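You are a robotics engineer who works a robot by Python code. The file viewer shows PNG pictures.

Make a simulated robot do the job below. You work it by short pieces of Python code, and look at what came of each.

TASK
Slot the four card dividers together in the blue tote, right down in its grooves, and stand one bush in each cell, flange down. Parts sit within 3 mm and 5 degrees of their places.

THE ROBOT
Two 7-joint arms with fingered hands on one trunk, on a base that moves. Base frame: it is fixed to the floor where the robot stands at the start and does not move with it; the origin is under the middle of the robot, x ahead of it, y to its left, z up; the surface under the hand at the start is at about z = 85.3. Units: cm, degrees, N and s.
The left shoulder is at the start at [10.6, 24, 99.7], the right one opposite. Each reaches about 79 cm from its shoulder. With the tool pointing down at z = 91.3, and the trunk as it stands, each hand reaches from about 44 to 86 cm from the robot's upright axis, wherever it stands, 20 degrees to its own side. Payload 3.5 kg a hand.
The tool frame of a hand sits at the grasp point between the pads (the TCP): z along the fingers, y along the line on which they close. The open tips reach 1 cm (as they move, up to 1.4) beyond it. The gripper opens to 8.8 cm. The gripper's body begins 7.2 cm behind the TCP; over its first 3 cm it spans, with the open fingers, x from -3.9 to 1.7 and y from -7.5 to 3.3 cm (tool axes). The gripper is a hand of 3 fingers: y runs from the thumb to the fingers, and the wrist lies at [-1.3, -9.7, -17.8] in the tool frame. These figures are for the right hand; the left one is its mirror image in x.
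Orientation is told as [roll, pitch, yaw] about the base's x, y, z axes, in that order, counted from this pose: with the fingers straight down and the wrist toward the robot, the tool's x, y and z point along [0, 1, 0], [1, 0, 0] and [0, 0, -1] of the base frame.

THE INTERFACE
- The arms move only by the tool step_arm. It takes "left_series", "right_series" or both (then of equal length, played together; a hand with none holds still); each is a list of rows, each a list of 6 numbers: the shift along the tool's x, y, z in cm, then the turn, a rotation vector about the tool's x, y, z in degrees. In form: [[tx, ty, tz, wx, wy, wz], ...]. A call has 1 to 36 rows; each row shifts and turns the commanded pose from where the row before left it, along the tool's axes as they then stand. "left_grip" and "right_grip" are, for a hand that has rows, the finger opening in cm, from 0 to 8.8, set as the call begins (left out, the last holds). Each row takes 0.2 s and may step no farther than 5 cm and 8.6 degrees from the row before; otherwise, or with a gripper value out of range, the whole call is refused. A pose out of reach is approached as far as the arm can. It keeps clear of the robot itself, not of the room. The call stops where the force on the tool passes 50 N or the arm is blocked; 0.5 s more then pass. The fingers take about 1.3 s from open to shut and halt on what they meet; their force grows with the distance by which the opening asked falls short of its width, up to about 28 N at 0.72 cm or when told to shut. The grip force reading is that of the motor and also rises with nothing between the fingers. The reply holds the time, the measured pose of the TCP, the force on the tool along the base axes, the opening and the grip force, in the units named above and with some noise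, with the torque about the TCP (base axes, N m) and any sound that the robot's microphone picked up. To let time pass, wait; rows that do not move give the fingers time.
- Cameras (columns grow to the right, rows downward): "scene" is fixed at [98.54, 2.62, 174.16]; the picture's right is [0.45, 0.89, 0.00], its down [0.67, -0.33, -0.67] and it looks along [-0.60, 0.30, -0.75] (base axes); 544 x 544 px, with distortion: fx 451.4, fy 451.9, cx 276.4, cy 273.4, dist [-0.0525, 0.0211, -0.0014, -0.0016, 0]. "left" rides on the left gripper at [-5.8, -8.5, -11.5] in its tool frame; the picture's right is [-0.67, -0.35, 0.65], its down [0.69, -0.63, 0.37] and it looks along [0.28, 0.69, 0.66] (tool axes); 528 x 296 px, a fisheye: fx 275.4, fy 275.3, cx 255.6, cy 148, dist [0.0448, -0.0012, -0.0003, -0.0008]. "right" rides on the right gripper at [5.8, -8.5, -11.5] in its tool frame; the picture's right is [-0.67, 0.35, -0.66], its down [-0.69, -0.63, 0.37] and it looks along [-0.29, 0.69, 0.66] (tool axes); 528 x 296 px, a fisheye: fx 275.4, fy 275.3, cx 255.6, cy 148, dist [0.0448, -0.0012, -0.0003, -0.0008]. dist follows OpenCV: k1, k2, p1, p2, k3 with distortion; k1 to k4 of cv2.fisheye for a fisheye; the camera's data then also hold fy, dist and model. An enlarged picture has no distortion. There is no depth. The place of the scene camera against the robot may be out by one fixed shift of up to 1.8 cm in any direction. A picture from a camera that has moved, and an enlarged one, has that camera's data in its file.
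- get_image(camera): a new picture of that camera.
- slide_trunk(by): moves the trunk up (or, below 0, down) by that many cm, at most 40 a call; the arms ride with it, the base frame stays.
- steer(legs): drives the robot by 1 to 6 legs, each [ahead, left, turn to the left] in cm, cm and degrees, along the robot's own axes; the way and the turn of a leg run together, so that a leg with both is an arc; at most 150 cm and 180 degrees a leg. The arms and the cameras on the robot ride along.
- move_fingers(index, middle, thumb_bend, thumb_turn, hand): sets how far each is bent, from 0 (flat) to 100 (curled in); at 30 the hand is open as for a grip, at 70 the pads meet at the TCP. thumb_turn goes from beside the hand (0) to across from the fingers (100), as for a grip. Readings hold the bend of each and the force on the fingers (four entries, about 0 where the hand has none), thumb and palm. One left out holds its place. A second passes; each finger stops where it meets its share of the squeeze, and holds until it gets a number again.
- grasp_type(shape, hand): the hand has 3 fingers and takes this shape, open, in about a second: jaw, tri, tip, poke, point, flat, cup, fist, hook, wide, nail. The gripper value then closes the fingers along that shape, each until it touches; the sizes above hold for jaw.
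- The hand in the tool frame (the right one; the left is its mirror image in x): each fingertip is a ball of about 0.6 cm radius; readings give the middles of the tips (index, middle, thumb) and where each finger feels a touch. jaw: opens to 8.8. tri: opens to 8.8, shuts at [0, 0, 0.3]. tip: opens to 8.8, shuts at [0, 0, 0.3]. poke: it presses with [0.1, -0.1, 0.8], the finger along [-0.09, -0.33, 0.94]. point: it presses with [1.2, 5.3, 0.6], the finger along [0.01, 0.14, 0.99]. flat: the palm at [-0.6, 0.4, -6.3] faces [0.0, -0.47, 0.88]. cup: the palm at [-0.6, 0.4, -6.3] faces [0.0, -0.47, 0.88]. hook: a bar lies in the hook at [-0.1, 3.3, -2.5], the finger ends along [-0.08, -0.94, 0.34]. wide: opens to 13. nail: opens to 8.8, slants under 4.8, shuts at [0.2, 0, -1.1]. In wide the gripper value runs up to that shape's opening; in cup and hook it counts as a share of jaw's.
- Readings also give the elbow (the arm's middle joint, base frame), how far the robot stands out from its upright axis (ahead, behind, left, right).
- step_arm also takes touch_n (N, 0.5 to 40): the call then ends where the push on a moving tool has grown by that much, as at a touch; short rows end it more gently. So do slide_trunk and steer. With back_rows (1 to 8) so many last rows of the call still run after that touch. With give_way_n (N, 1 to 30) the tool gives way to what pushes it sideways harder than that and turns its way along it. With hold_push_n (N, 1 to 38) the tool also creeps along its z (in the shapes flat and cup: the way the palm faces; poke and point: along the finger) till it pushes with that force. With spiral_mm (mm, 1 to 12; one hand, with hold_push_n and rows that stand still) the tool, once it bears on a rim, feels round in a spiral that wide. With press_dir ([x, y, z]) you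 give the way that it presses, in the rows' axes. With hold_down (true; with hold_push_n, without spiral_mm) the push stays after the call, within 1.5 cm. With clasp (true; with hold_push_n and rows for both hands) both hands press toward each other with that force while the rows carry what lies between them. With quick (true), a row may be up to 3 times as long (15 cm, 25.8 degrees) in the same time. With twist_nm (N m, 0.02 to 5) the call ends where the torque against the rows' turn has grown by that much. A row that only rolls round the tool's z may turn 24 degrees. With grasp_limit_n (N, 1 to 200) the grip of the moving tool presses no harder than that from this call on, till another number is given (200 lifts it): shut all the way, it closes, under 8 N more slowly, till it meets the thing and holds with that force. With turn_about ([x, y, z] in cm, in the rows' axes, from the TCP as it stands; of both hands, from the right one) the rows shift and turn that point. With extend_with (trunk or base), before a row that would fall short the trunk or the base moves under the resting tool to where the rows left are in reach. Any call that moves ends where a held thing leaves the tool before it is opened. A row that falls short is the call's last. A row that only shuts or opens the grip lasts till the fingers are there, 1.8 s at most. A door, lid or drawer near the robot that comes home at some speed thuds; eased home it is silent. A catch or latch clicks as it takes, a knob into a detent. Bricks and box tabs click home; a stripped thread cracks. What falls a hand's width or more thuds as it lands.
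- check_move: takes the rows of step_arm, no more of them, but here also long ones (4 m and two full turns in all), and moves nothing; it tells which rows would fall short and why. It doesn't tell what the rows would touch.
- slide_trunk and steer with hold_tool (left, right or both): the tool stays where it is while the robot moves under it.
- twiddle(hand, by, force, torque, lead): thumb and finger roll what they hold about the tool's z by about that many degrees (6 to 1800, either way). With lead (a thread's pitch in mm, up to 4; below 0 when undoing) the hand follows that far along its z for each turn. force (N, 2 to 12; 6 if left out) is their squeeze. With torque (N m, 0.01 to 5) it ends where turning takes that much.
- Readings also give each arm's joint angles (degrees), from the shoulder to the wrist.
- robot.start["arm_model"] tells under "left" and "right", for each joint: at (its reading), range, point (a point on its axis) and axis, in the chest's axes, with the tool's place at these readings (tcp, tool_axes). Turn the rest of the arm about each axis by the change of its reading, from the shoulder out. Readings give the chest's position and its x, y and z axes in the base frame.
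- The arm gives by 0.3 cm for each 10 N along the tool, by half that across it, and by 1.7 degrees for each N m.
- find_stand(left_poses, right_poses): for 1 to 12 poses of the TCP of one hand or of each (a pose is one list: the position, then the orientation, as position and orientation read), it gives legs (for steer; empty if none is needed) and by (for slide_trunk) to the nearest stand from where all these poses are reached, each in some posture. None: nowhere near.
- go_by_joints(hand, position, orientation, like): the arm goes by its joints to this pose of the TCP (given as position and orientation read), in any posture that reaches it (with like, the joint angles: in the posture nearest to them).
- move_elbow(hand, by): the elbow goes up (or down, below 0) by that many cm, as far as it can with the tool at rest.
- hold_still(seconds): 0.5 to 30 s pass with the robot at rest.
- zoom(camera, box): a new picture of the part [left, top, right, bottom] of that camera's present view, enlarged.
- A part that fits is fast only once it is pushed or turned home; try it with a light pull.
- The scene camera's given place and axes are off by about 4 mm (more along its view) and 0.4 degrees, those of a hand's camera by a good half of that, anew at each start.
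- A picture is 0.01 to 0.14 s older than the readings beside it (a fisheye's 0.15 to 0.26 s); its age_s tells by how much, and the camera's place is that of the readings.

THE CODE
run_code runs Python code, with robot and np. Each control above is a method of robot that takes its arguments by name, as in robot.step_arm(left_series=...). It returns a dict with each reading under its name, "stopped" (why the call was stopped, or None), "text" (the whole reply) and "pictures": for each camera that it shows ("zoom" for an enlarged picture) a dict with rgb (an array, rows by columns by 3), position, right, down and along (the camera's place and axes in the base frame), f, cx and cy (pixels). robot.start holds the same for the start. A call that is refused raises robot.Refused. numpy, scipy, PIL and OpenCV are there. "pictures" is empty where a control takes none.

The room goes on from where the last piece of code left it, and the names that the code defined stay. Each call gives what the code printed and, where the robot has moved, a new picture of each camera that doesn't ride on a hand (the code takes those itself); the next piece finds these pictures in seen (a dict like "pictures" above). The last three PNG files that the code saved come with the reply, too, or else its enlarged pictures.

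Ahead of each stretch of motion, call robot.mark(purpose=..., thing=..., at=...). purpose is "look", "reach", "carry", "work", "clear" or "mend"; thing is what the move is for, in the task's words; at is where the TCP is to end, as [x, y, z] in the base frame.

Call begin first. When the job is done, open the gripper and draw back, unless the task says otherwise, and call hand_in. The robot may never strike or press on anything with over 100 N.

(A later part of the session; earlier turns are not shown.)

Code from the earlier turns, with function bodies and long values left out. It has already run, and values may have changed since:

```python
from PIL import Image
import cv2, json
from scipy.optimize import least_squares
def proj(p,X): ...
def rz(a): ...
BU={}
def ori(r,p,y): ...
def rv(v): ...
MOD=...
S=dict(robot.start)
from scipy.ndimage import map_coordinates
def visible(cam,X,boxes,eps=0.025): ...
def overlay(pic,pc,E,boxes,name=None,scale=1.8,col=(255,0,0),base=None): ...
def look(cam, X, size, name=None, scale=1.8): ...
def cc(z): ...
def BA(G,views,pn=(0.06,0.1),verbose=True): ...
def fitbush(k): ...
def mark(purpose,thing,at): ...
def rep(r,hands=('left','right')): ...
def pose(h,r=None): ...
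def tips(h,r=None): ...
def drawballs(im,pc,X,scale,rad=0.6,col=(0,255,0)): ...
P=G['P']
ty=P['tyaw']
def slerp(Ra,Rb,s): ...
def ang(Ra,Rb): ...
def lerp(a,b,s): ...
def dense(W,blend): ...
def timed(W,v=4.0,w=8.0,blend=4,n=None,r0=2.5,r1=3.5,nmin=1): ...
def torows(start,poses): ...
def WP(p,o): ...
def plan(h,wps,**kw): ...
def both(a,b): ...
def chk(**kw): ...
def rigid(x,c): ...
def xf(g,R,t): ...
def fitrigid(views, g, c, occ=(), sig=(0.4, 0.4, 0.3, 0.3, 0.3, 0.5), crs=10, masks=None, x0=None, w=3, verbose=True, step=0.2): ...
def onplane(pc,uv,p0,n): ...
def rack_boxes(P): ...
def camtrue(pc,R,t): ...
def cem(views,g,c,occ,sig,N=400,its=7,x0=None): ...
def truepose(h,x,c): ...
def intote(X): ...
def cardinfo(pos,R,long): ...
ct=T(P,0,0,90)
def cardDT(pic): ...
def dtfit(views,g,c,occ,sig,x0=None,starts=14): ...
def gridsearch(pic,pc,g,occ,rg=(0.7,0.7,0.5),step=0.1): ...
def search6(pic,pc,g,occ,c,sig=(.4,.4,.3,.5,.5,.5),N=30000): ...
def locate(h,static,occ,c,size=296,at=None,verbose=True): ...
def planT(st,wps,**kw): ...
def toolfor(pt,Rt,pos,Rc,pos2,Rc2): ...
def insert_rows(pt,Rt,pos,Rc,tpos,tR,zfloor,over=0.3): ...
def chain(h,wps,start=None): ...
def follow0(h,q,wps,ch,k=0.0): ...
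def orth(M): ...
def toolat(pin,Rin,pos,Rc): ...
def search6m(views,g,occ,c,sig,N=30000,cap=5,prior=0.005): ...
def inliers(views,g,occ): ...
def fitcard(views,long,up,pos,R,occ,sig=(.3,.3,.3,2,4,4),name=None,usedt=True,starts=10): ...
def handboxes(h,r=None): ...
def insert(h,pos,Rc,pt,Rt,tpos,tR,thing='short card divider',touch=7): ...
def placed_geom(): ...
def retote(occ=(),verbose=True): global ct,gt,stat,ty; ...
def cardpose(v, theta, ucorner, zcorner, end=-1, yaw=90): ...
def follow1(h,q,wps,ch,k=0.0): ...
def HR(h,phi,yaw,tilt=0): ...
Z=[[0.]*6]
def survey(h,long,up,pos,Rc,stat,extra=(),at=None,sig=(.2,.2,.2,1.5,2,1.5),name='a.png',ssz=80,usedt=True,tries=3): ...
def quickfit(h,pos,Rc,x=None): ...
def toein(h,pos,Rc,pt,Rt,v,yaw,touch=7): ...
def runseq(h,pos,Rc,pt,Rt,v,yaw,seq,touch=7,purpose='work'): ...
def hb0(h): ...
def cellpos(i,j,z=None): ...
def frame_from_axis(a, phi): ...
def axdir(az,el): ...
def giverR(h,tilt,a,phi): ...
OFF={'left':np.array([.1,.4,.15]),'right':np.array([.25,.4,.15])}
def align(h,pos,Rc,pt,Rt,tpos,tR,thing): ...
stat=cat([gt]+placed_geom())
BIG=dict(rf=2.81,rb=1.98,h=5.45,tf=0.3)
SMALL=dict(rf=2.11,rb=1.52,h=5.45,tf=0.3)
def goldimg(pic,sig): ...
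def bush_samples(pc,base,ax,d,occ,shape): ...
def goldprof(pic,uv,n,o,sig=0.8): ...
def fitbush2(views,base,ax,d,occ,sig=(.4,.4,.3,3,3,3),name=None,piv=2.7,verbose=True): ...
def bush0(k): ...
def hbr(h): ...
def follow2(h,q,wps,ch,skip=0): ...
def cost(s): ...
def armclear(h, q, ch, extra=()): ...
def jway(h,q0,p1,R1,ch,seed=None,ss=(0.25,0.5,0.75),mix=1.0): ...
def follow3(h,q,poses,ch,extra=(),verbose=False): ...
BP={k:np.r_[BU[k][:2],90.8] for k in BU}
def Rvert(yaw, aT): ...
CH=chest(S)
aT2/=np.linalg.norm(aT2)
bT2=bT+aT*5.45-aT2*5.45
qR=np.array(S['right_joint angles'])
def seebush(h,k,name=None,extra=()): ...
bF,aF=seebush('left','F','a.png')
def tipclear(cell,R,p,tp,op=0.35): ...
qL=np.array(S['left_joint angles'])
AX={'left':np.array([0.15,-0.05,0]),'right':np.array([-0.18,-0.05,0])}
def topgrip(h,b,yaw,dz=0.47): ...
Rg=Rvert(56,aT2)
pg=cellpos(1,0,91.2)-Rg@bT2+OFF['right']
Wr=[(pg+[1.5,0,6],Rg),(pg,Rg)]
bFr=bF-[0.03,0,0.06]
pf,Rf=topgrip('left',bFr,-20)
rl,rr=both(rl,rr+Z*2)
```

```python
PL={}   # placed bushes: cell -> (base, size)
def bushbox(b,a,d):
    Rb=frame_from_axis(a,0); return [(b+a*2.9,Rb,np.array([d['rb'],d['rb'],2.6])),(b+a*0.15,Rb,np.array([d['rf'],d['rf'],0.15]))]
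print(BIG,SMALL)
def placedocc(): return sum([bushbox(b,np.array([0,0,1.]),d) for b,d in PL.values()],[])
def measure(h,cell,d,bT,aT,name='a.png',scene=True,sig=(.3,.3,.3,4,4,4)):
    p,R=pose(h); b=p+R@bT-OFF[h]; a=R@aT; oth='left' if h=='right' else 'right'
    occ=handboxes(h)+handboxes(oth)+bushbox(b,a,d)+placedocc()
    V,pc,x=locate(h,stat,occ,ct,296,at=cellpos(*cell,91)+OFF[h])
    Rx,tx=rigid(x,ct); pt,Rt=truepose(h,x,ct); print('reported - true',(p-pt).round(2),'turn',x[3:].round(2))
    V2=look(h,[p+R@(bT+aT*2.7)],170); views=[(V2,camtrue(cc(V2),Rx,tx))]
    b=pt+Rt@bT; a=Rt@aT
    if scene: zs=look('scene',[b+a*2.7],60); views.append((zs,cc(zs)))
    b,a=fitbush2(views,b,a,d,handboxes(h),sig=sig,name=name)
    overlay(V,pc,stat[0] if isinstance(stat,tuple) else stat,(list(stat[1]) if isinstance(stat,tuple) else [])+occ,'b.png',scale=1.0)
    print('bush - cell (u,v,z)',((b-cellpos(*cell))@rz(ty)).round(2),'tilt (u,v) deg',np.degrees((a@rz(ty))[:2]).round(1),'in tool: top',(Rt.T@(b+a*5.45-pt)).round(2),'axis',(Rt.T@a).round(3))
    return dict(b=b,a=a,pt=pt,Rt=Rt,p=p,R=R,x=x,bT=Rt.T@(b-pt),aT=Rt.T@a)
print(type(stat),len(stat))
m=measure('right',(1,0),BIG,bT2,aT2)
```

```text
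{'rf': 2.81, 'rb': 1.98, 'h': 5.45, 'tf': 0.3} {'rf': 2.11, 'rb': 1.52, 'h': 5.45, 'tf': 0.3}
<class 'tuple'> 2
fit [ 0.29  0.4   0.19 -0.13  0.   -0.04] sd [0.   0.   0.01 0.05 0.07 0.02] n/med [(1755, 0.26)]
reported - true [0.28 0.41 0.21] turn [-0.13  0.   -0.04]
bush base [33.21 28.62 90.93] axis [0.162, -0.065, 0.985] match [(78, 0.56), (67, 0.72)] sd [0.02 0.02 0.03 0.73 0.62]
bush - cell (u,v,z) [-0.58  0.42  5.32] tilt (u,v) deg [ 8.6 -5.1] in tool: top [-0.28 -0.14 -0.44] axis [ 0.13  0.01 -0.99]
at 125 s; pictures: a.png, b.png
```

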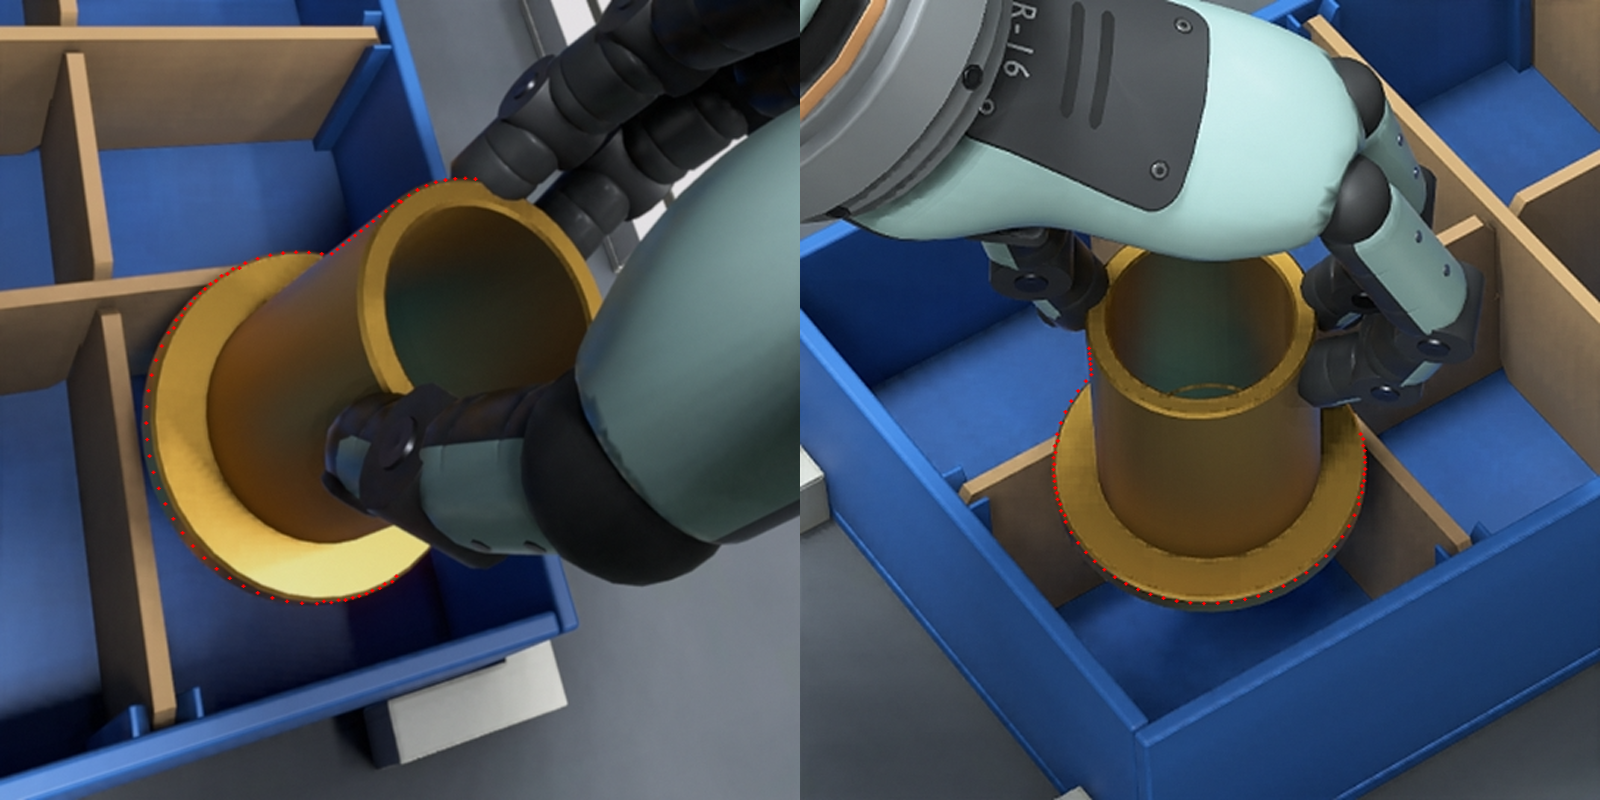

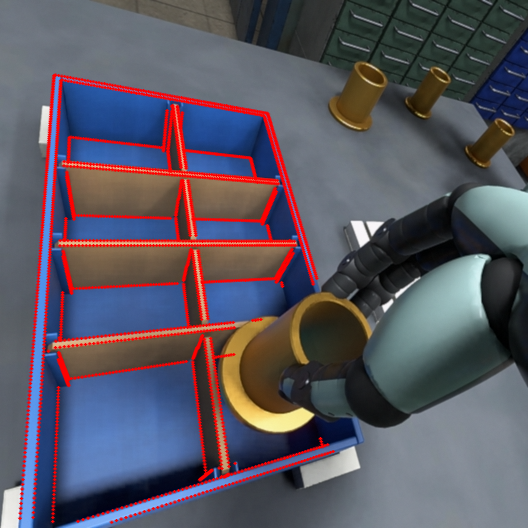

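```python
def wire(views,b,a,d,name,H=900,col=(255,0,0)):
    ims=[]
    for pic,pc in views:
        s_=H/pic['rgb'].shape[0]; im=cv2.resize(pic['rgb'],None,fx=s_,fy=s_,interpolation=cv2.INTER_CUBIC)
        e1=np.cross(a,[1,0,0.]); e1/=np.linalg.norm(e1); e2=np.cross(a,e1); th=np.linspace(0,2*np.pi,73)[:,None]
        for z,rad in ((0,d['rf']),(0.3,d['rf']),(0.3,d['rb']),(5.45,d['rb']),(5.45,d['rb']-0.33)):
            for u in proj(pc,b+a*z+rad*(np.cos(th)*e1+np.sin(th)*e2)): cv2.circle(im,tuple(np.round(((u+0.5)*s_-0.5)*8).astype(int).tolist()),8,col,-1,cv2.LINE_AA,3)
        ims.append(im)
    Image.fromarray(np.concatenate(ims,1)).save(name)
Rx,tx=rigid(m['x'],ct); V2=look('right',[m['b']+m['a']*2.7+OFF['right']],150); zs=look('scene',[m['b']+m['a']*2.7],52)
views=[(V2,camtrue(cc(V2),Rx,tx)),(zs,cc(zs))]
wire(views,m['b'],m['a'],BIG,'a.png')
wire(views,m['pt']+m['Rt']@bT2,m['Rt']@aT2,BIG,'b.png')
```

```text
at 125 s; pictures: a.png, b.png
```

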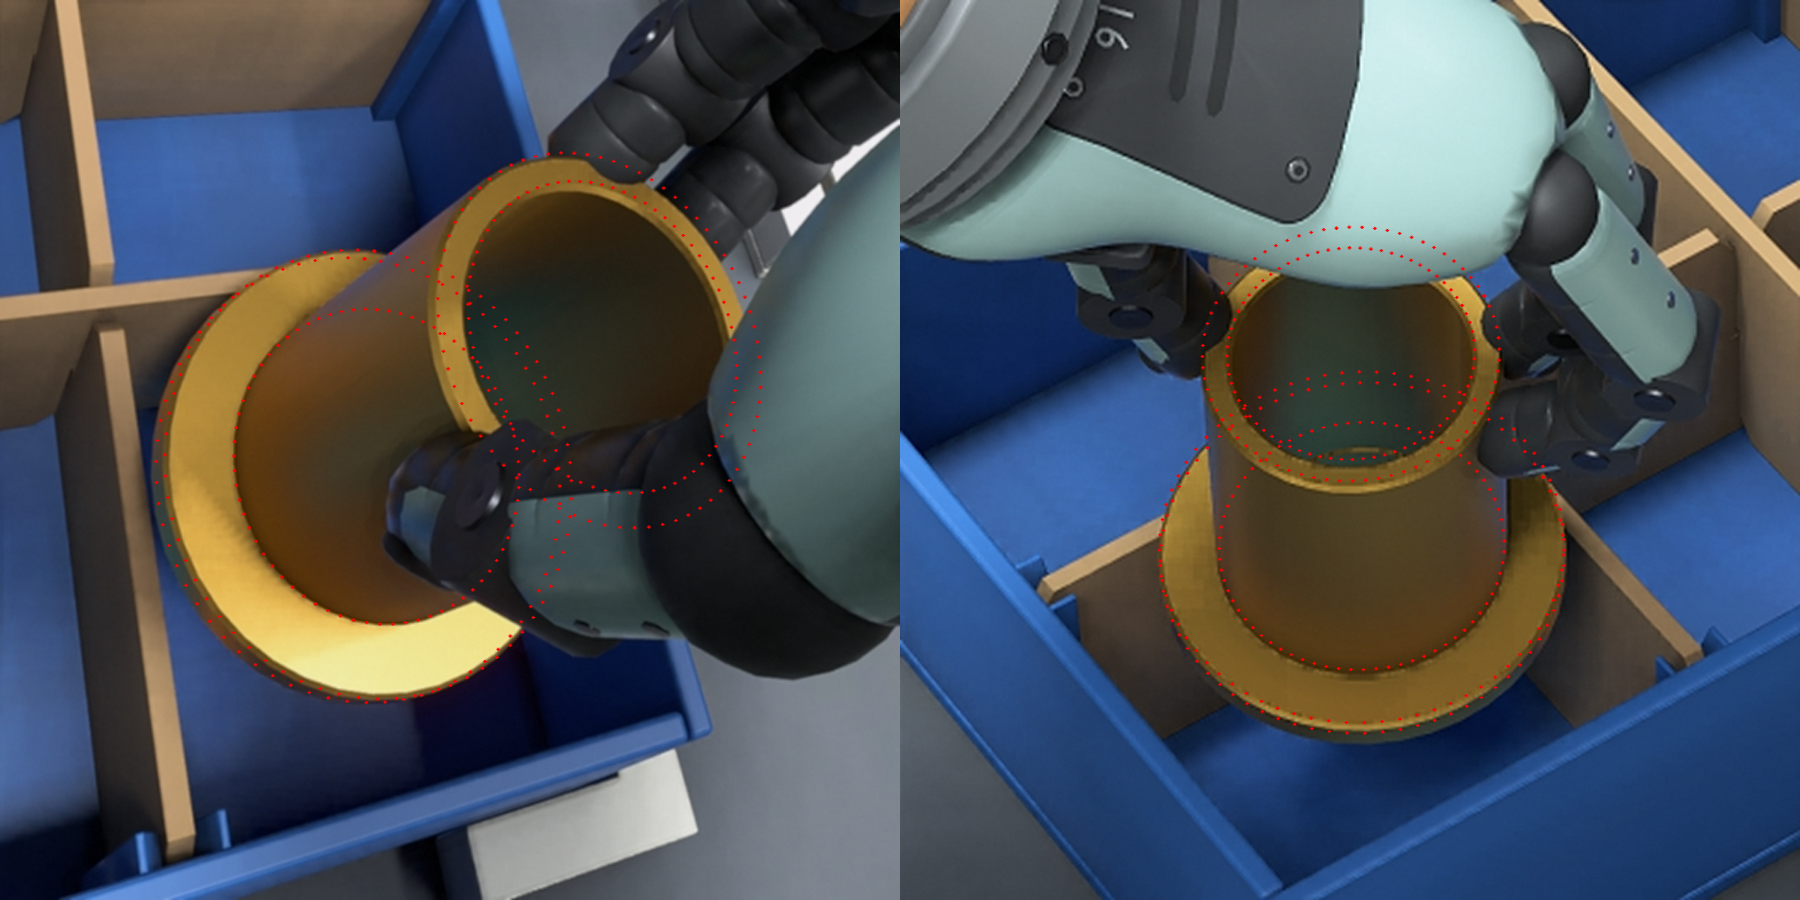

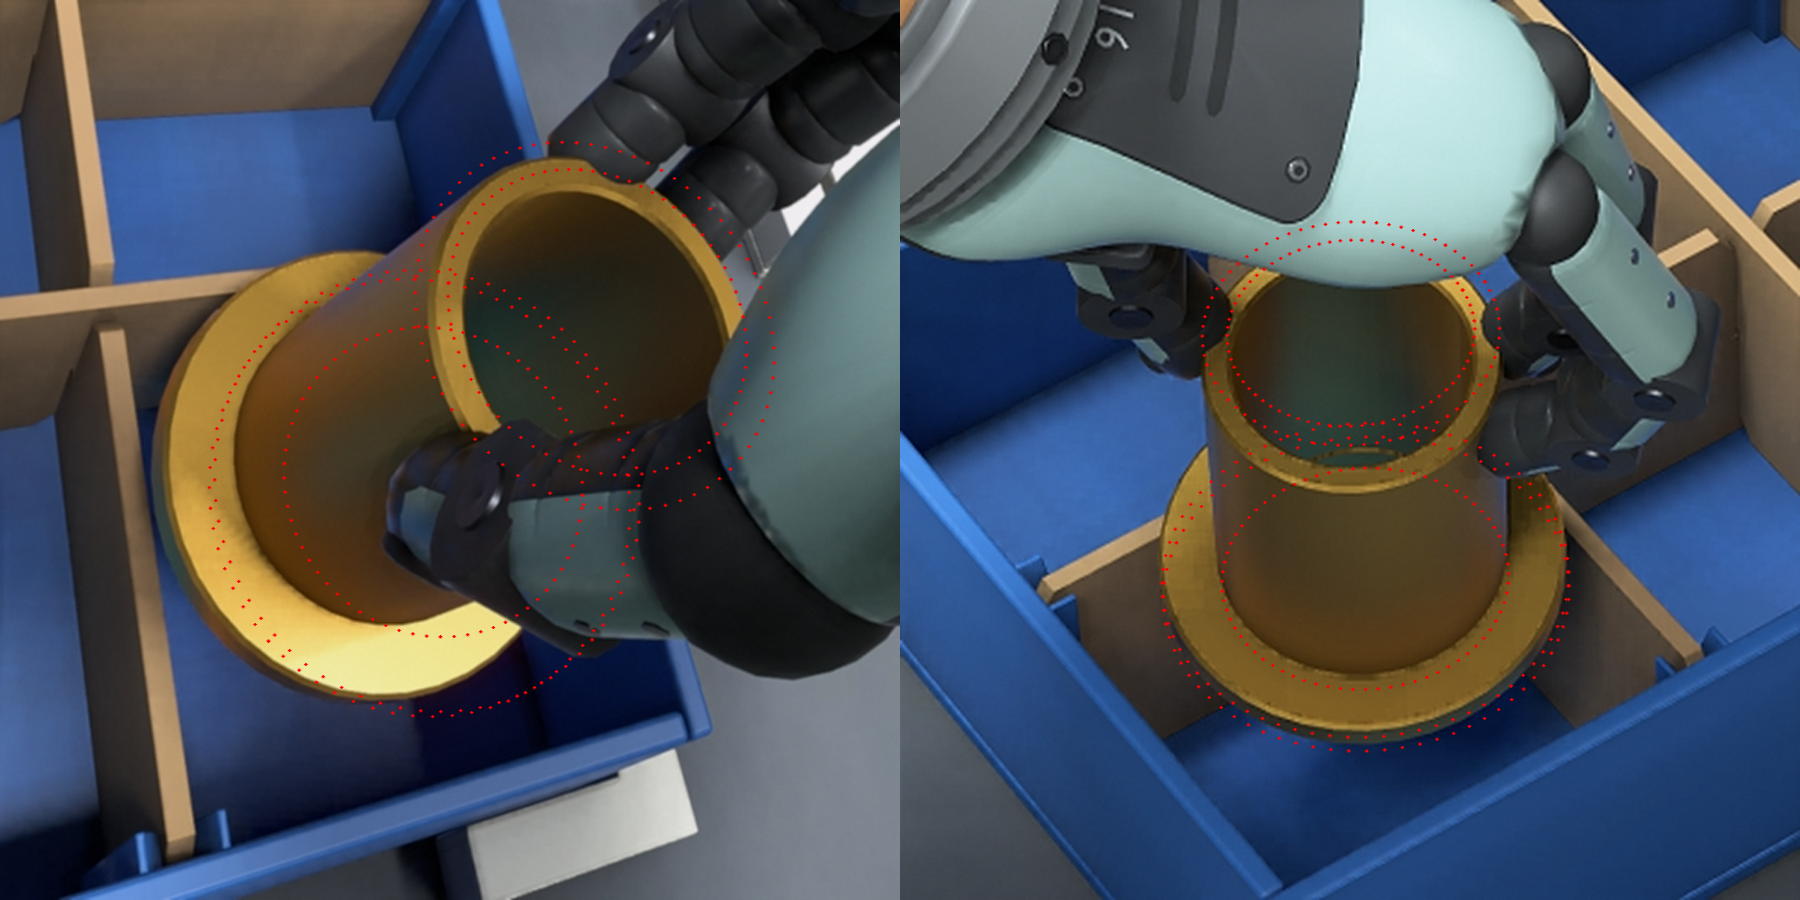

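```python
def bush_edges(pc,b,a,d,rin):
    e1=np.cross(a,[1,0,0.]); e1/=np.linalg.norm(e1); e2=np.cross(a,e1); th=np.linspace(0,2*np.pi,90,endpoint=False)[:,None]; N=np.cos(th)*e1+np.sin(th)*e2; Tn=np.cross(a,N); C_=pc['position']
    X=[];TT=[];K=[]
    def hid(Xp):  # hidden by the barrel?
        o=Xp-b; dd=C_-Xp; dd=dd/np.linalg.norm(dd,axis=1)[:,None]; s=np.linspace(0.15,9,60)[None,:,None]; Q=o[:,None]+s*dd[:,None]; z=Q@a; rr=np.linalg.norm(Q-z[...,None]*a,axis=2)
        return ((z>0)&(z<5.45)&(rr<d['rb']+0.05)&(rr>rin)).any(1)
    for k,(z,rad,mode) in enumerate(((5.45,rin,'all'),(5.42,d['rb']-0.02,'all'),(0.3,d['rb']+0.01,'front'),(0.28,d['rf']-0.02,'hid'),(0.01,d['rf'],'front'))):
        Xp=b+a*z+rad*N; v=C_-Xp; v/=np.linalg.norm(v,axis=1)[:,None]; ok=np.ones(len(Xp),bool)
        if mode=='front': ok=(v*N).sum(1)>0.2
        if mode=='hid': ok=~hid(Xp)
        X.append(Xp[ok]); TT.append(Tn[ok]); K.append(np.full(ok.sum(),k))
    w=C_-b; w=w-(w@a)*a; L=np.linalg.norm(w); w/=L
    if L>d['rb']*1.05:
        for s in(-1,1):
            e=w*d['rb']/L+s*np.cross(a,w)*np.sqrt(1-(d['rb']/L)**2); zz=np.arange(0.5,5.3,0.15); X.append(b+e*d['rb']+np.outer(zz,a)); TT.append(np.tile(a,(len(zz),1))); K.append(np.full(len(zz),5))
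    return np.concatenate(X),np.concatenate(TT),np.concatenate(K)
from scipy.ndimage import gaussian_filter
def fitbush3(views,b,a,d,occ=(),sig=(.3,.3,.3,4,4,4),rngs=(0.2,0.13,0.09,0.07),verbose=True,name=None,H=800):
    b=np.array(b,float); a=np.array(a,float); sig=np.array(sig,float); acc=np.zeros(6); rin=d['rb']-0.35
    ims=[]
    for pic,pc in views:
        px=pc['f']/np.linalg.norm(b-pc['position']); I=gaussian_filter(np.sqrt(pic['rgb'].astype(np.float32)/255),(0.02*px,0.02*px,0)); ims.append((I,px))
    for rg_ in rngs:
        rows=[];dd=[];ww=[];info=[];keep=[]; c=b+a*2.7
        for (pic,pc),(I,px) in zip(views,ims):
            X,Tn,K=bush_edges(pc,b,a,d,rin); uv=proj(pc,X); t=proj(pc,X+0.01*Tn)-uv; t/=np.linalg.norm(t,axis=1)[:,None]; n=np.c_[-t[:,1],t[:,0]]
            o=np.linspace(-rg_,rg_,25)*px; q=uv[:,None]+o[None,:,None]*n[:,None]
            f=lambda q:np.stack([map_coordinates(I[...,ch_],[q[...,1],q[...,0]],order=1,mode='nearest') for ch_ in range(3)],-1)
            A_=f(q-0.03*px*n[:,None]); B_=f(q+0.03*px*n[:,None]); g=np.linalg.norm(A_-B_,axis=2)
            gold=lambda c_:((c_[...,0]-c_[...,2])>0.12)&((c_[...,1]-c_[...,2])>0.06)
            g=g*(gold(A_)|gold(B_))*np.exp(-0.5*(o/px/rg_)**2)
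            j=g.argmax(1); ok=(g.max(1)>0.035)&(j>0)&(j<24)
            if len(occ): ok&=visible(pc['position'],X,occ)
            def pj(x): R,t_=rigid(x,c); return proj(pc,X@R.T+t_)
            J=np.stack([((pj(0.05*e)-pj(-0.05*e))*n).sum(1)/0.1 for e in np.eye(6)],1)
            rad=X-b-np.outer((X-b)@a,a); rad/=np.linalg.norm(rad,axis=1)[:,None]; Jr=((proj(pc,X+0.01*rad)-uv)*n).sum(1)/0.01*(K==0)
            rows.append(np.c_[J,Jr][ok]/px); dd.append(o[j][ok]/px); info.append((int(ok.sum()),round(float(np.median(np.abs(o[j][ok]/px))),3))); keep.append(uv[ok]+n[ok]*o[j][ok][:,None])
        JJ=np.concatenate(rows); dd=np.concatenate(dd)
        s=least_squares(lambda x:np.r_[np.sign(JJ@x-dd)*np.sqrt(np.log1p(((JJ@x-dd)/(rg_*0.35))**2))*0.7,(x[:6]+acc)/sig,(rin+x[6]-d['rb']+0.35)/0.05],np.zeros(7))
        R,t_=rigid(s.x[:6],c); b,a=R@b+t_,R@a; acc+=s.x[:6]; rin+=s.x[6]
    if verbose: print('fit3 base',b.round(2),'axis',a.round(3).tolist(),info,'wall',round(d['rb']-rin,2))
    if name: wire(views,b,a,d,name,H)
    return b,a
b,a=fitbush3(views,m['b'],m['a'],BIG,name='a.png')
pt,Rt=m['pt'],m['Rt']
print('bush - cell (u,v,z)',((b-cellpos(1,0))@rz(ty)).round(2),'tilt (u,v) deg',np.degrees((a@rz(ty))[:2]).round(1),'in tool: top',(Rt.T@(b+a*5.45-pt)).round(2),'axis',(Rt.T@a).round(3).tolist())
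for v in views: fitbush3([v],b,a,BIG)
```

```text
fit3 base [33.24 28.66 90.81] axis [0.16, -0.073, 0.984] [(215, 0.018), (268, 0.018)] wall 0.31
bush - cell (u,v,z) [-0.54  0.45  5.2 ] tilt (u,v) deg [ 8.4 -5.5] in tool: top [-0.33 -0.13 -0.33] axis [0.123, -0.003, -0.992]
fit3 base [33.27 28.67 90.86] axis [0.137, -0.077, 0.988] [(226, 0.018)] wall 0.39
fit3 base [33.64 28.44 91.39] axis [0.175, -0.073, 0.982] [(268, 0.018)] wall 0.34
at 125 s; pictures: a.png
```

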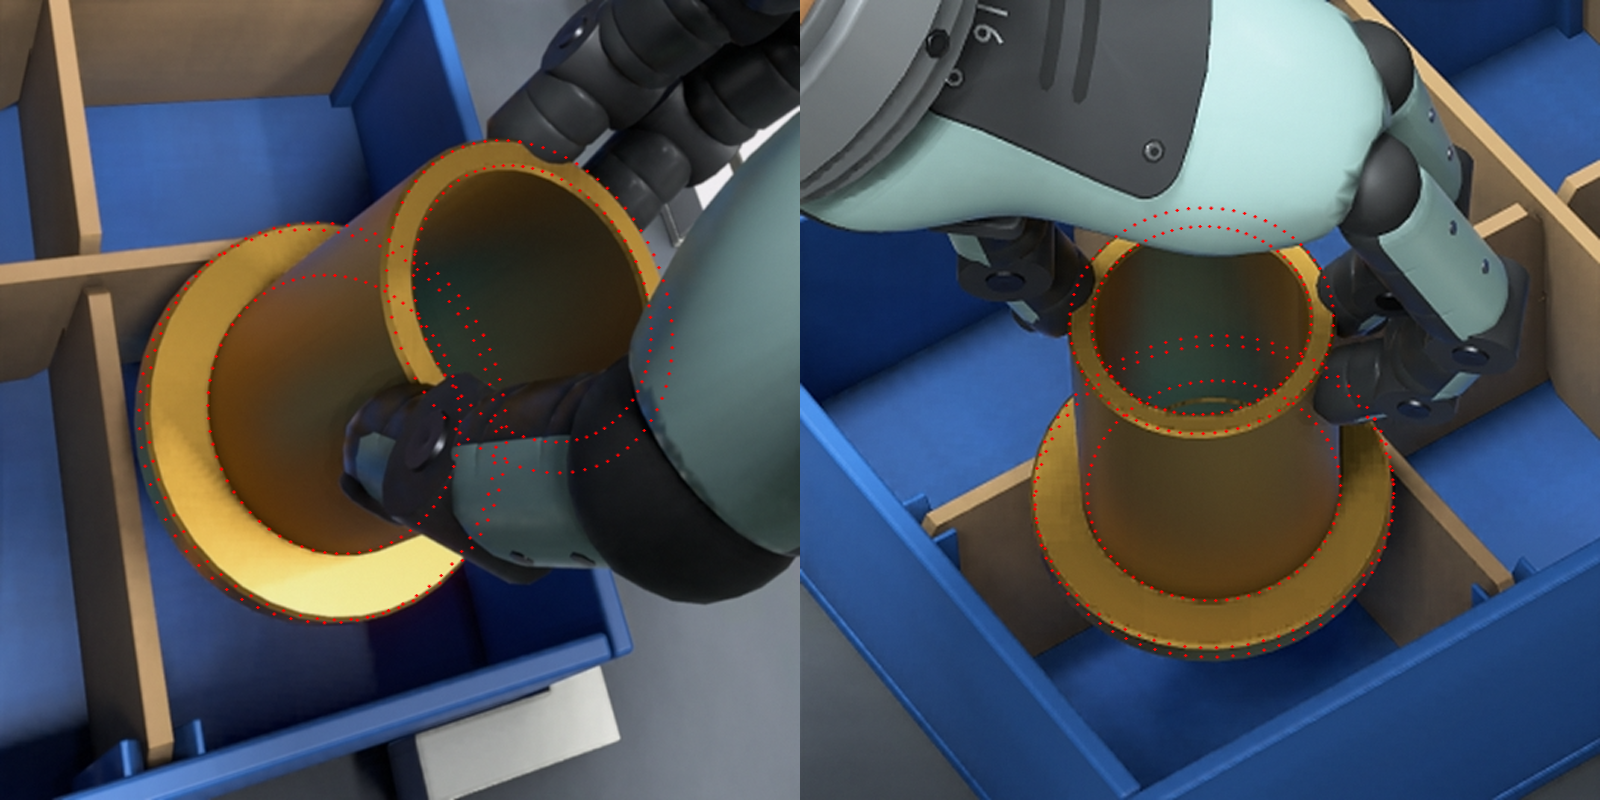

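```python
def lower_rows(h,m,cell,gain=1.0,zend=-0.08,zpre=None):
    # rows that stand the held bush upright over the cell's middle and lower it
    b,a,pt,Rt=m['b'],m['a'],m['pt'],m['Rt']; w=np.cross(a,[0,0,1.]); s=np.linalg.norm(w); th=np.degrees(np.arcsin(s))
    M=rv(w/s*th*gain); Mb=rv(w/s*th); top=b+a*5.0
    def at(z): c=cellpos(*cell,z); return c+[0,0,5.0]+M@(pt-top),M@Rt
    z0=max(90.55,b[2]-0.35) if zpre is None else zpre
    far=th>2 or np.linalg.norm((b-cellpos(*cell))[:2])>0.2
    W=[(pt,Rt),at(z0),at(P['fl']+0.35)]
    ps=timed(W[:2],v=0.5,w=4,r0=1,r1=1.5,nmin=1)+timed(W[1:],v=0.5 if False else 1.0,r0=2,r1=2.5)+[at(P['fl']+z) for z in (0.2,0.08,zend)]
    return torows((pt,Rt),ps),ps[-1][0]+(m['p']-pt)
m['b'],m['a']=b,np.array([0.15,-0.075,0.986])/np.linalg.norm([0.15,-0.075,0.986])
rows,end=lower_rows('right',m,(1,0),gain=0.9,zpre=90.7); print(len(rows),end); print(np.round(rows,2))
if chk(right_series=rows):
    mark('carry','bush (large) into its end cell',end)
    r=rep(robot.step_arm(right_series=rows+Z*2,touch_n=4),('right',))
```

```text
14 [33.94 29.02 90.91]
[[ 0.02 -0.01  0.02 -0.21 -1.62 -0.01]
 [ 0.04 -0.03  0.04 -0.39 -3.05 -0.02]
 [ 0.04 -0.03  0.04 -0.36 -2.84 -0.02]
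 [ 0.02 -0.01  0.01 -0.14 -1.11 -0.01]
 [-0.04  0.    0.27  0.    0.   -0.  ]
 [-0.11  0.01  0.75  0.    0.    0.  ]
 [-0.14  0.01  0.96  0.    0.    0.  ]
 [-0.14  0.01  0.96  0.    0.    0.  ]
 [-0.14  0.01  0.93  0.    0.    0.  ]
 [-0.09  0.01  0.61  0.    0.    0.  ]
 [-0.03  0.    0.22  0.    0.    0.  ]
 [-0.02  0.    0.15  0.    0.    0.  ]
 [-0.02  0.    0.12  0.    0.    0.  ]
 [-0.02  0.    0.16  0.    0.    0.  ]]
t 129.2 stopped: None
right pos [33.89, 28.76, 91.14] ori [8.3, 0.7, 56.0] F [-1.9, -0.1, 1.5] T [0.03, -0.06, 0.0] w 2.86 gf 19.6
   tips [[0.5, 1.96, 0.27], [-0.85, 2.22, 0.41], [-0.13, -2.27, 0.33]] ff [11.3, 8.2, 0.0, 0.1, 18.6, 0.0] q [89.9, 41.8, -106.4, 109.3, 73.8, -24.0, 39.1] elbow [22.47, -3.51, 124.62]
  * left_mean force : [0.43, -0.34, 0.01]
  * right_mean force : [-0.87, 0.59, 0.45]
  * right_touch : [[0.41, 1.71, 0.36], [-0.78, 1.92, 0.39], [-0.07, -1.98, 0.26]]
  * right joints allow a turn about the tool's z of : [100.0, 0.0]
at 129 s; pictures: scene
```

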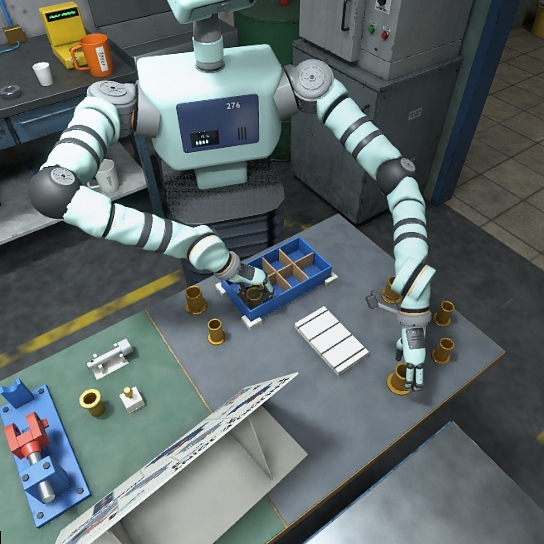

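```python
def measure(h,cell,d,bT,aT,name='a.png',scene=True,coarse=False,sig=(.3,.3,.3,4,4,4),incell=False):
    p,R=pose(h); b=p+R@bT-OFF[h]; a=R@aT; oth='left' if h=='right' else 'right'
    occ=handboxes(h)+handboxes(oth)+bushbox(b,a,d)+placedocc()
    V,pc,x=locate(h,stat,occ,ct,296,at=cellpos(*cell,91)+OFF[h],verbose=False)
    Rx,tx=rigid(x,ct); pt,Rt=truepose(h,x,ct); print('reported - true',(p-pt).round(2),'turn',x[3:].round(2))
    V2=look(h,[p+R@(bT+aT*2.7)],150); views=[(V2,camtrue(cc(V2),Rx,tx))]
    b=pt+Rt@bT; a=Rt@aT
    if scene: zs=look('scene',[b+a*2.7],52); views.append((zs,cc(zs)))
    oc=list(stat[1])+placedocc()
    if coarse: b,a=fitbush2(views,b,a,d,handboxes(h)+oc,sig=sig)
    b,a=fitbush3(views,b,a,d,oc,sig=sig,name=name,rngs=(0.3,0.2,0.13,0.09,0.07))
    print('bush - cell (u,v,z)',((b-cellpos(*cell))@rz(ty)).round(2),'tilt (u,v) deg',np.degrees((a@rz(ty))[:2]).round(1),'in tool: top',(Rt.T@(b+a*5.45-pt)).round(2),'axis',(Rt.T@a).round(3).tolist())
    return dict(b=b,a=a,pt=pt,Rt=Rt,p=p,R=R,x=x,bT=Rt.T@(b-pt),aT=Rt.T@a,views=views)
m2=measure('right',(1,0),BIG,m['Rt'].T@(m['b']-m['pt']),m['Rt'].T@m['a'])
```

```text
reported - true [0.22 0.44 0.23] turn [-0.04  0.27 -0.02]
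fit3 base [33.85 28.15 85.62] axis [0.015, -0.003, 1.0] [(146, 0.029), (199, 0.018)] wall 0.37
bush - cell (u,v,z) [-0.01 -0.14  0.02] tilt (u,v) deg [ 0.8 -0.3] in tool: top [-0.29 -0.01 -0.2 ] axis [0.126, -0.003, -0.992]
at 129 s; pictures: a.png
```

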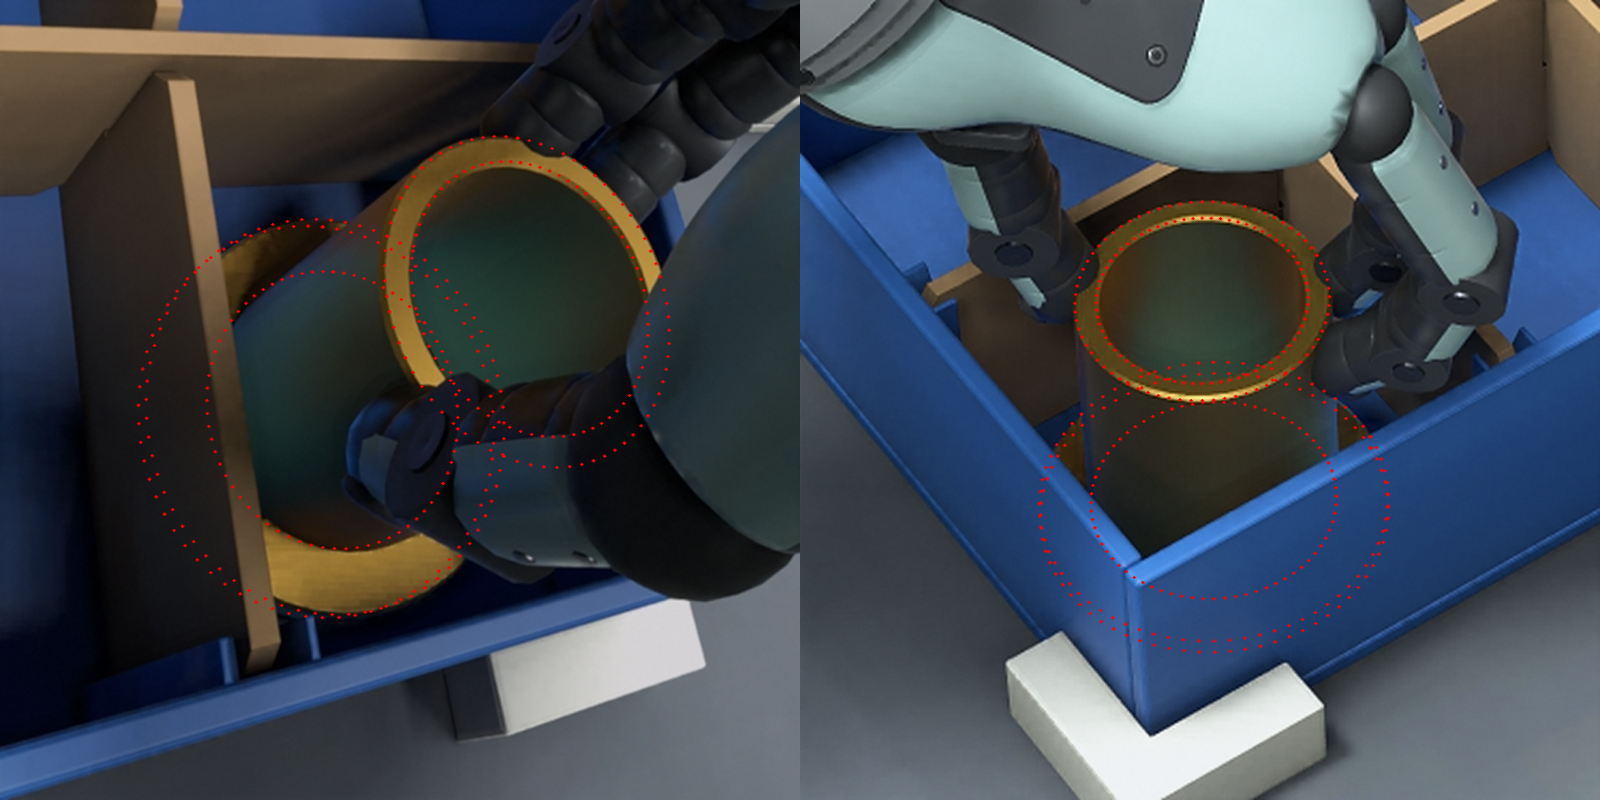

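```python
p,R=pose('right'); dv=rz(ty)@np.array([0,0.17,-0.03])
rr=[list(map(float,np.r_[dv@R/2,0,0,0]))]*2+Z*3; rl=Z*5
mark('reach','bush (large, far left)',pose('left')[0])
r=rep(robot.step_arm(left_series=rl,right_series=rr,left_grip=0,grasp_limit_n=12))
m2=measure('right',(1,0),BIG,m2['bT'],m2['aT'])
V=look('left',[bF+[0,0,3]],170,'b.png')
```

```text
t 131.2 stopped: None
left pos [67.18, 47.56, 90.65] ori [0.0, -0.2, -19.7] F [-0.4, -1.0, 0.1] T [0.02, -0.04, 0.0] w 3.19 gf 8.0
   tips [[-0.49, 2.05, 0.43], [0.98, 2.05, 0.22], [-0.02, -2.54, 0.3]] ff [5.1, 3.0, 0.0, 0.0, 7.5, 0.0] q [58.3, 39.7, -47.3, 57.5, 68.2, -58.5, 35.3] elbow [33.12, 65.85, 111.79]
right pos [33.84, 28.91, 91.12] ori [8.4, 0.8, 56.0] F [0.0, -1.0, -0.5] T [0.01, 0.02, -0.02] w 3.13 gf 10.7
   tips [[0.5, 1.96, 0.27], [-0.88, 2.24, 0.35], [0.01, -2.37, 0.29]] ff [5.9, 4.6, 0.0, 0.0, 10.4, 0.1] q [89.9, 41.6, -106.2, 109.4, 73.6, -24.4, 39.7] elbow [22.59, -3.49, 124.69]
  * left_mean force : [-0.32, -0.61, -0.2]
  * left_touch : [[-0.37, 1.8, 0.42], [0.93, 1.75, 0.29], [0.09, -2.12, 0.24]]
  * right_mean force : [0.42, 0.11, 0.19]
  * right_touch : [[0.41, 1.71, 0.28], [-0.88, 1.78, 0.27], [-0.09, -1.98, 0.22]]
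  * left joints allow a turn about the tool's z of : [40.0, -70.0]
  * right joints allow a turn about the tool's z of : [100.0, 0.0]
reported - true [0.28 0.57 0.34] turn [ 0.06  0.26 -0.01]
fit3 base [33.84 28.23 85.64] axis [0.012, -0.0, 1.0] [(160, 0.029), (202, 0.018)] wall 0.37
bush - cell (u,v,z) [-0.01 -0.06  0.03] tilt (u,v) deg [ 0.7 -0.1] in tool: top [-0.3   0.1  -0.36] axis [0.132, -0.006, -0.991]
at 131 s; pictures: scene, a.png, b.png
```

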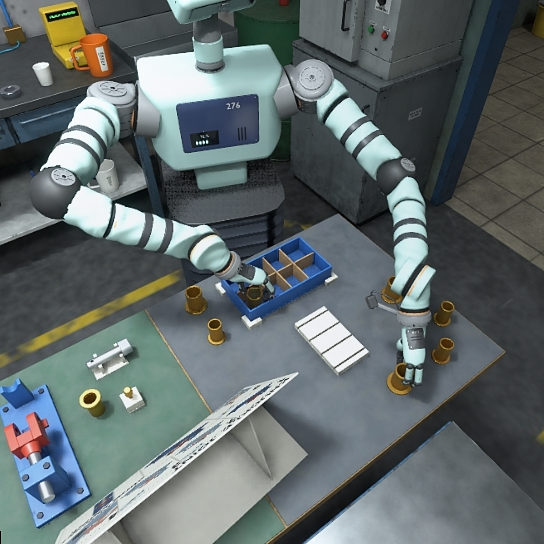

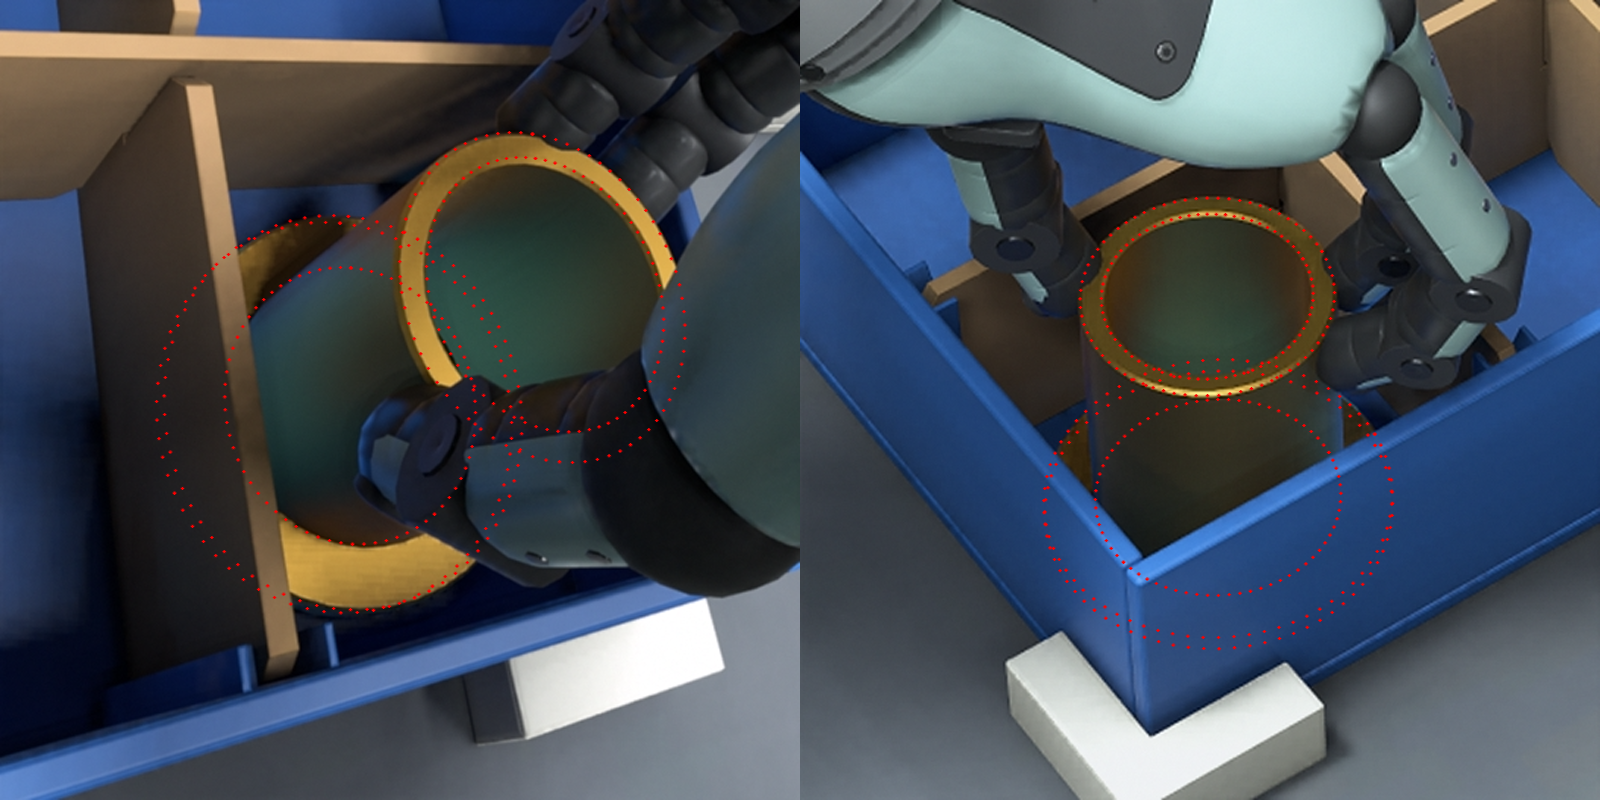

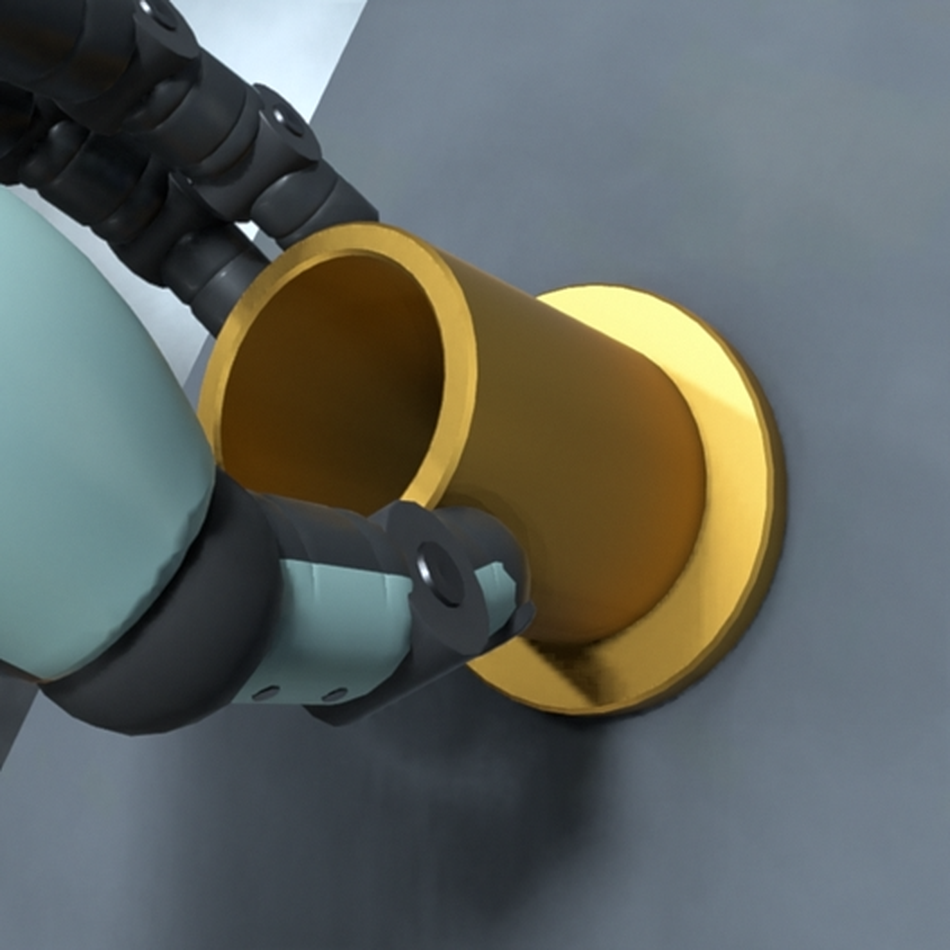

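```python
PL[(1,0)]=(m2['b'],BIG)
pL,RL=pose('left'); V=look('left',[bF+[0,0,3]],170)
bF2,aF2=fitbush3([(V,cc(V))],bFr,[0,0,1.],BIG,sig=(.3,.3,.1,1,1,1),rngs=(0.3,0.2,0.13,0.09,0.07))
HB={'left':(RL.T@(bF2-pL),RL.T@aF2)}; print('F in tool',HB['left'][0],HB['left'][1])
def carry_rows(h,cell,yaw,via=(),zc=92.6,zh=91.2,v=3.5,w=8.0):
    p,R=pose(h); bT,aT=HB[h]; Rg=Rvert(yaw,aT); pg=cellpos(*cell,zh)-Rg@bT+OFF[h]; zt=pg[2]+zc-zh
    W=[(np.r_[p[:2],zt],R)]+list(via)+[(np.r_[pg[:2],zt],Rg),(pg,Rg)]
    ps=timed([(p,R)]+W,v=v,w=w,blend=2.5,r0=3,r1=3.5)
    print(h,follow3(h,np.array(S[h+'_joint angles']),ps,CH)[0]); return torows((p,R),ps),pg
def leave_rows(h,goal,yaw,via=(),up=3.0,v=3.5,wait=3):
    p,R=pose(h); Rg=ori(0,0,yaw) if np.isscalar(yaw) else yaw
    ps=timed([(p,R),(p+[0,0,up],R)]+list(via)+[(np.array(goal),Rg)],v=v,w=8,blend=1.5,r0=3,r1=3.5)
    print(h,follow3(h,np.array(S[h+'_joint angles']),ps,CH)[0]); return Z*wait+torows((p,R),ps)
rl,pg=carry_rows('left',(1,3),-126)
pA=BP['A']+[0,0,3.2]+OFF['right']
rr=leave_rows('right',pA,53)
print(len(rl),len(rr)); rl,rr=both(rl+Z*2,rr+Z*2)
if chk(left_series=rl,right_series=rr):
    mark('carry','bush (large) to its end cell',pg)
    r=rep(robot.step_arm(left_series=rl,right_series=rr,right_grip=4.45))
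```

```text
fit3 base [67.37 47.83 85.48] axis [-0.024, -0.013, 1.0] [(263, 0.018)] wall 0.41
F in tool [0.32 0.07 5.17] [-0.02 -0.02 -1.  ]
left {'m': 22, 'clear': 19.0, 'e': 0.0, 'jump': 7, 'tot': 84, 'n': 19, 'q': [40.0, 63.0, -42.0, 122.0, 129.0, -91.0, -30.0]}
right {'m': 10, 'clear': 13.9, 'e': 0.0, 'jump': 6, 'tot': 36, 'n': 9, 'q': [87.0, 73.0, -108.0, 134.0, 56.0, -29.0, 42.0]}
19 12
t 136.2 stopped: None
left pos [31.2, 46.25, 96.66] ori [-1.5, 0.9, -126.1] F [1.2, 1.0, -2.5] T [0.0, 0.0, -0.02] w 3.14 gf 12.3
   tips [[-0.42, 2.09, 0.24], [0.88, 2.0, 0.33], [-0.09, -2.47, 0.16]] ff [6.6, 5.0, 0.0, 0.0, 11.1, 0.0] q [40.1, 63.3, -42.4, 121.8, 128.4, -90.1, -30.4] elbow [26.02, 79.05, 112.91]
right pos [26.62, 15.84, 93.91] ori [0.0, -0.1, 53.2] F [-0.6, 0.3, 0.0] T [-0.04, 0.01, -0.02] w 4.43 gf 0.0
   tips [[0.51, 2.83, 0.26], [-0.99, 2.73, 0.31], [-0.06, -2.85, 0.32]] ff [0.1, 0.1, 0.0, 0.1, 0.0, 0.0] q [83.9, 72.7, -106.3, 133.9, 55.7, -29.7, 41.9] elbow [10.58, -14.43, 127.02]
  * left_mean force : [-0.01, 0.03, -2.42]
  * left_touch : [[-0.37, 1.66, 0.3], [0.76, 1.85, 0.37], [-0.03, -1.97, 0.26]]
  * right_mean force : [-0.16, -0.06, -0.13]
  * left joints allow a turn about the tool's z of : [200.0, -60.0]
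  * right joints allow a turn about the tool's z of : [40.0, -10.0]
at 136 s; pictures: scene, 511_zoom.png
```

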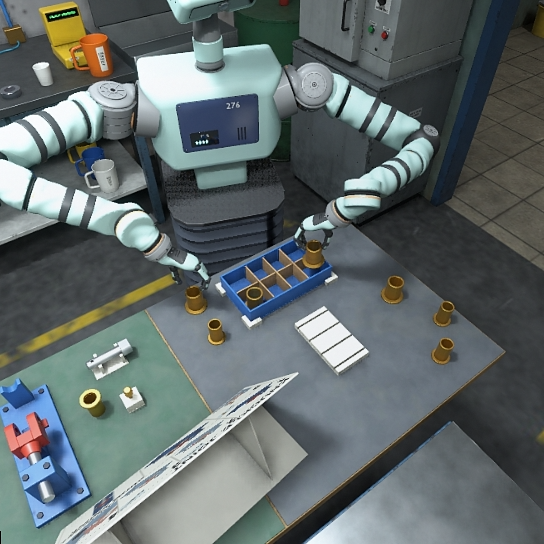

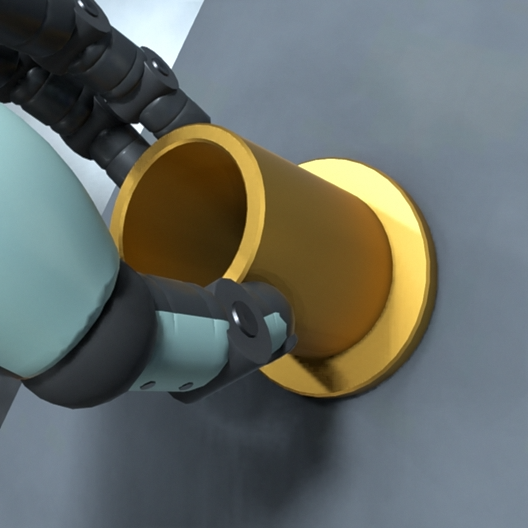

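```python
mL=measure('left',(1,3),BIG,*HB['left'],name='a.png')
def seebush(h,k,name=None,extra=()):
    d_=BIG if BU[k][2]>2.5 else SMALL; b,a=bush0(k); b=b+OFF[h]+[0,0,0.03]
    V=look(h,[b+a*2.7],160); vw=[(V,cc(V))]
    b,a=fitbush2(vw,b,a,d_,hbr(h)+list(extra),sig=(.4,.4,.12,.3,.3,.3))
    b,a=fitbush3(vw,b,a,d_,sig=(.2,.2,.03,.05,.05,.05),name=name,rngs=(0.13,0.09,0.07))
    print(k,'seen - expected',(b-bush0(k)[0]-OFF[h]).round(2)); return b,a
bA,aA=seebush('right','A','b.png')
```

```text
reported - true [0.35 0.1  0.1 ] turn [-0.16  0.52 -0.13]
fit3 base [30.97 45.97 91.32] axis [0.032, -0.005, 0.999] [(192, 0.023), (227, 0.023)] wall 0.32
bush - cell (u,v,z) [-0.2   0.27  5.71] tilt (u,v) deg [ 1.8 -0.5] in tool: top [ 0.36 -0.01 -0.22] axis [0.008, -0.038, -0.999]
bush base [26.66 15.91 85.65] axis [-0.001, -0.0, 1.0] match [(80, 0.8)] sd [0.03 0.02 0.06 0.2  0.27]
fit3 base [26.7  15.93 85.55] axis [-0.0, -0.001, 1.0] [(286, 0.012)] wall 0.33
A seen - expected [-0.09  0.2   0.04]
at 136 s; pictures: a.png, b.png
```

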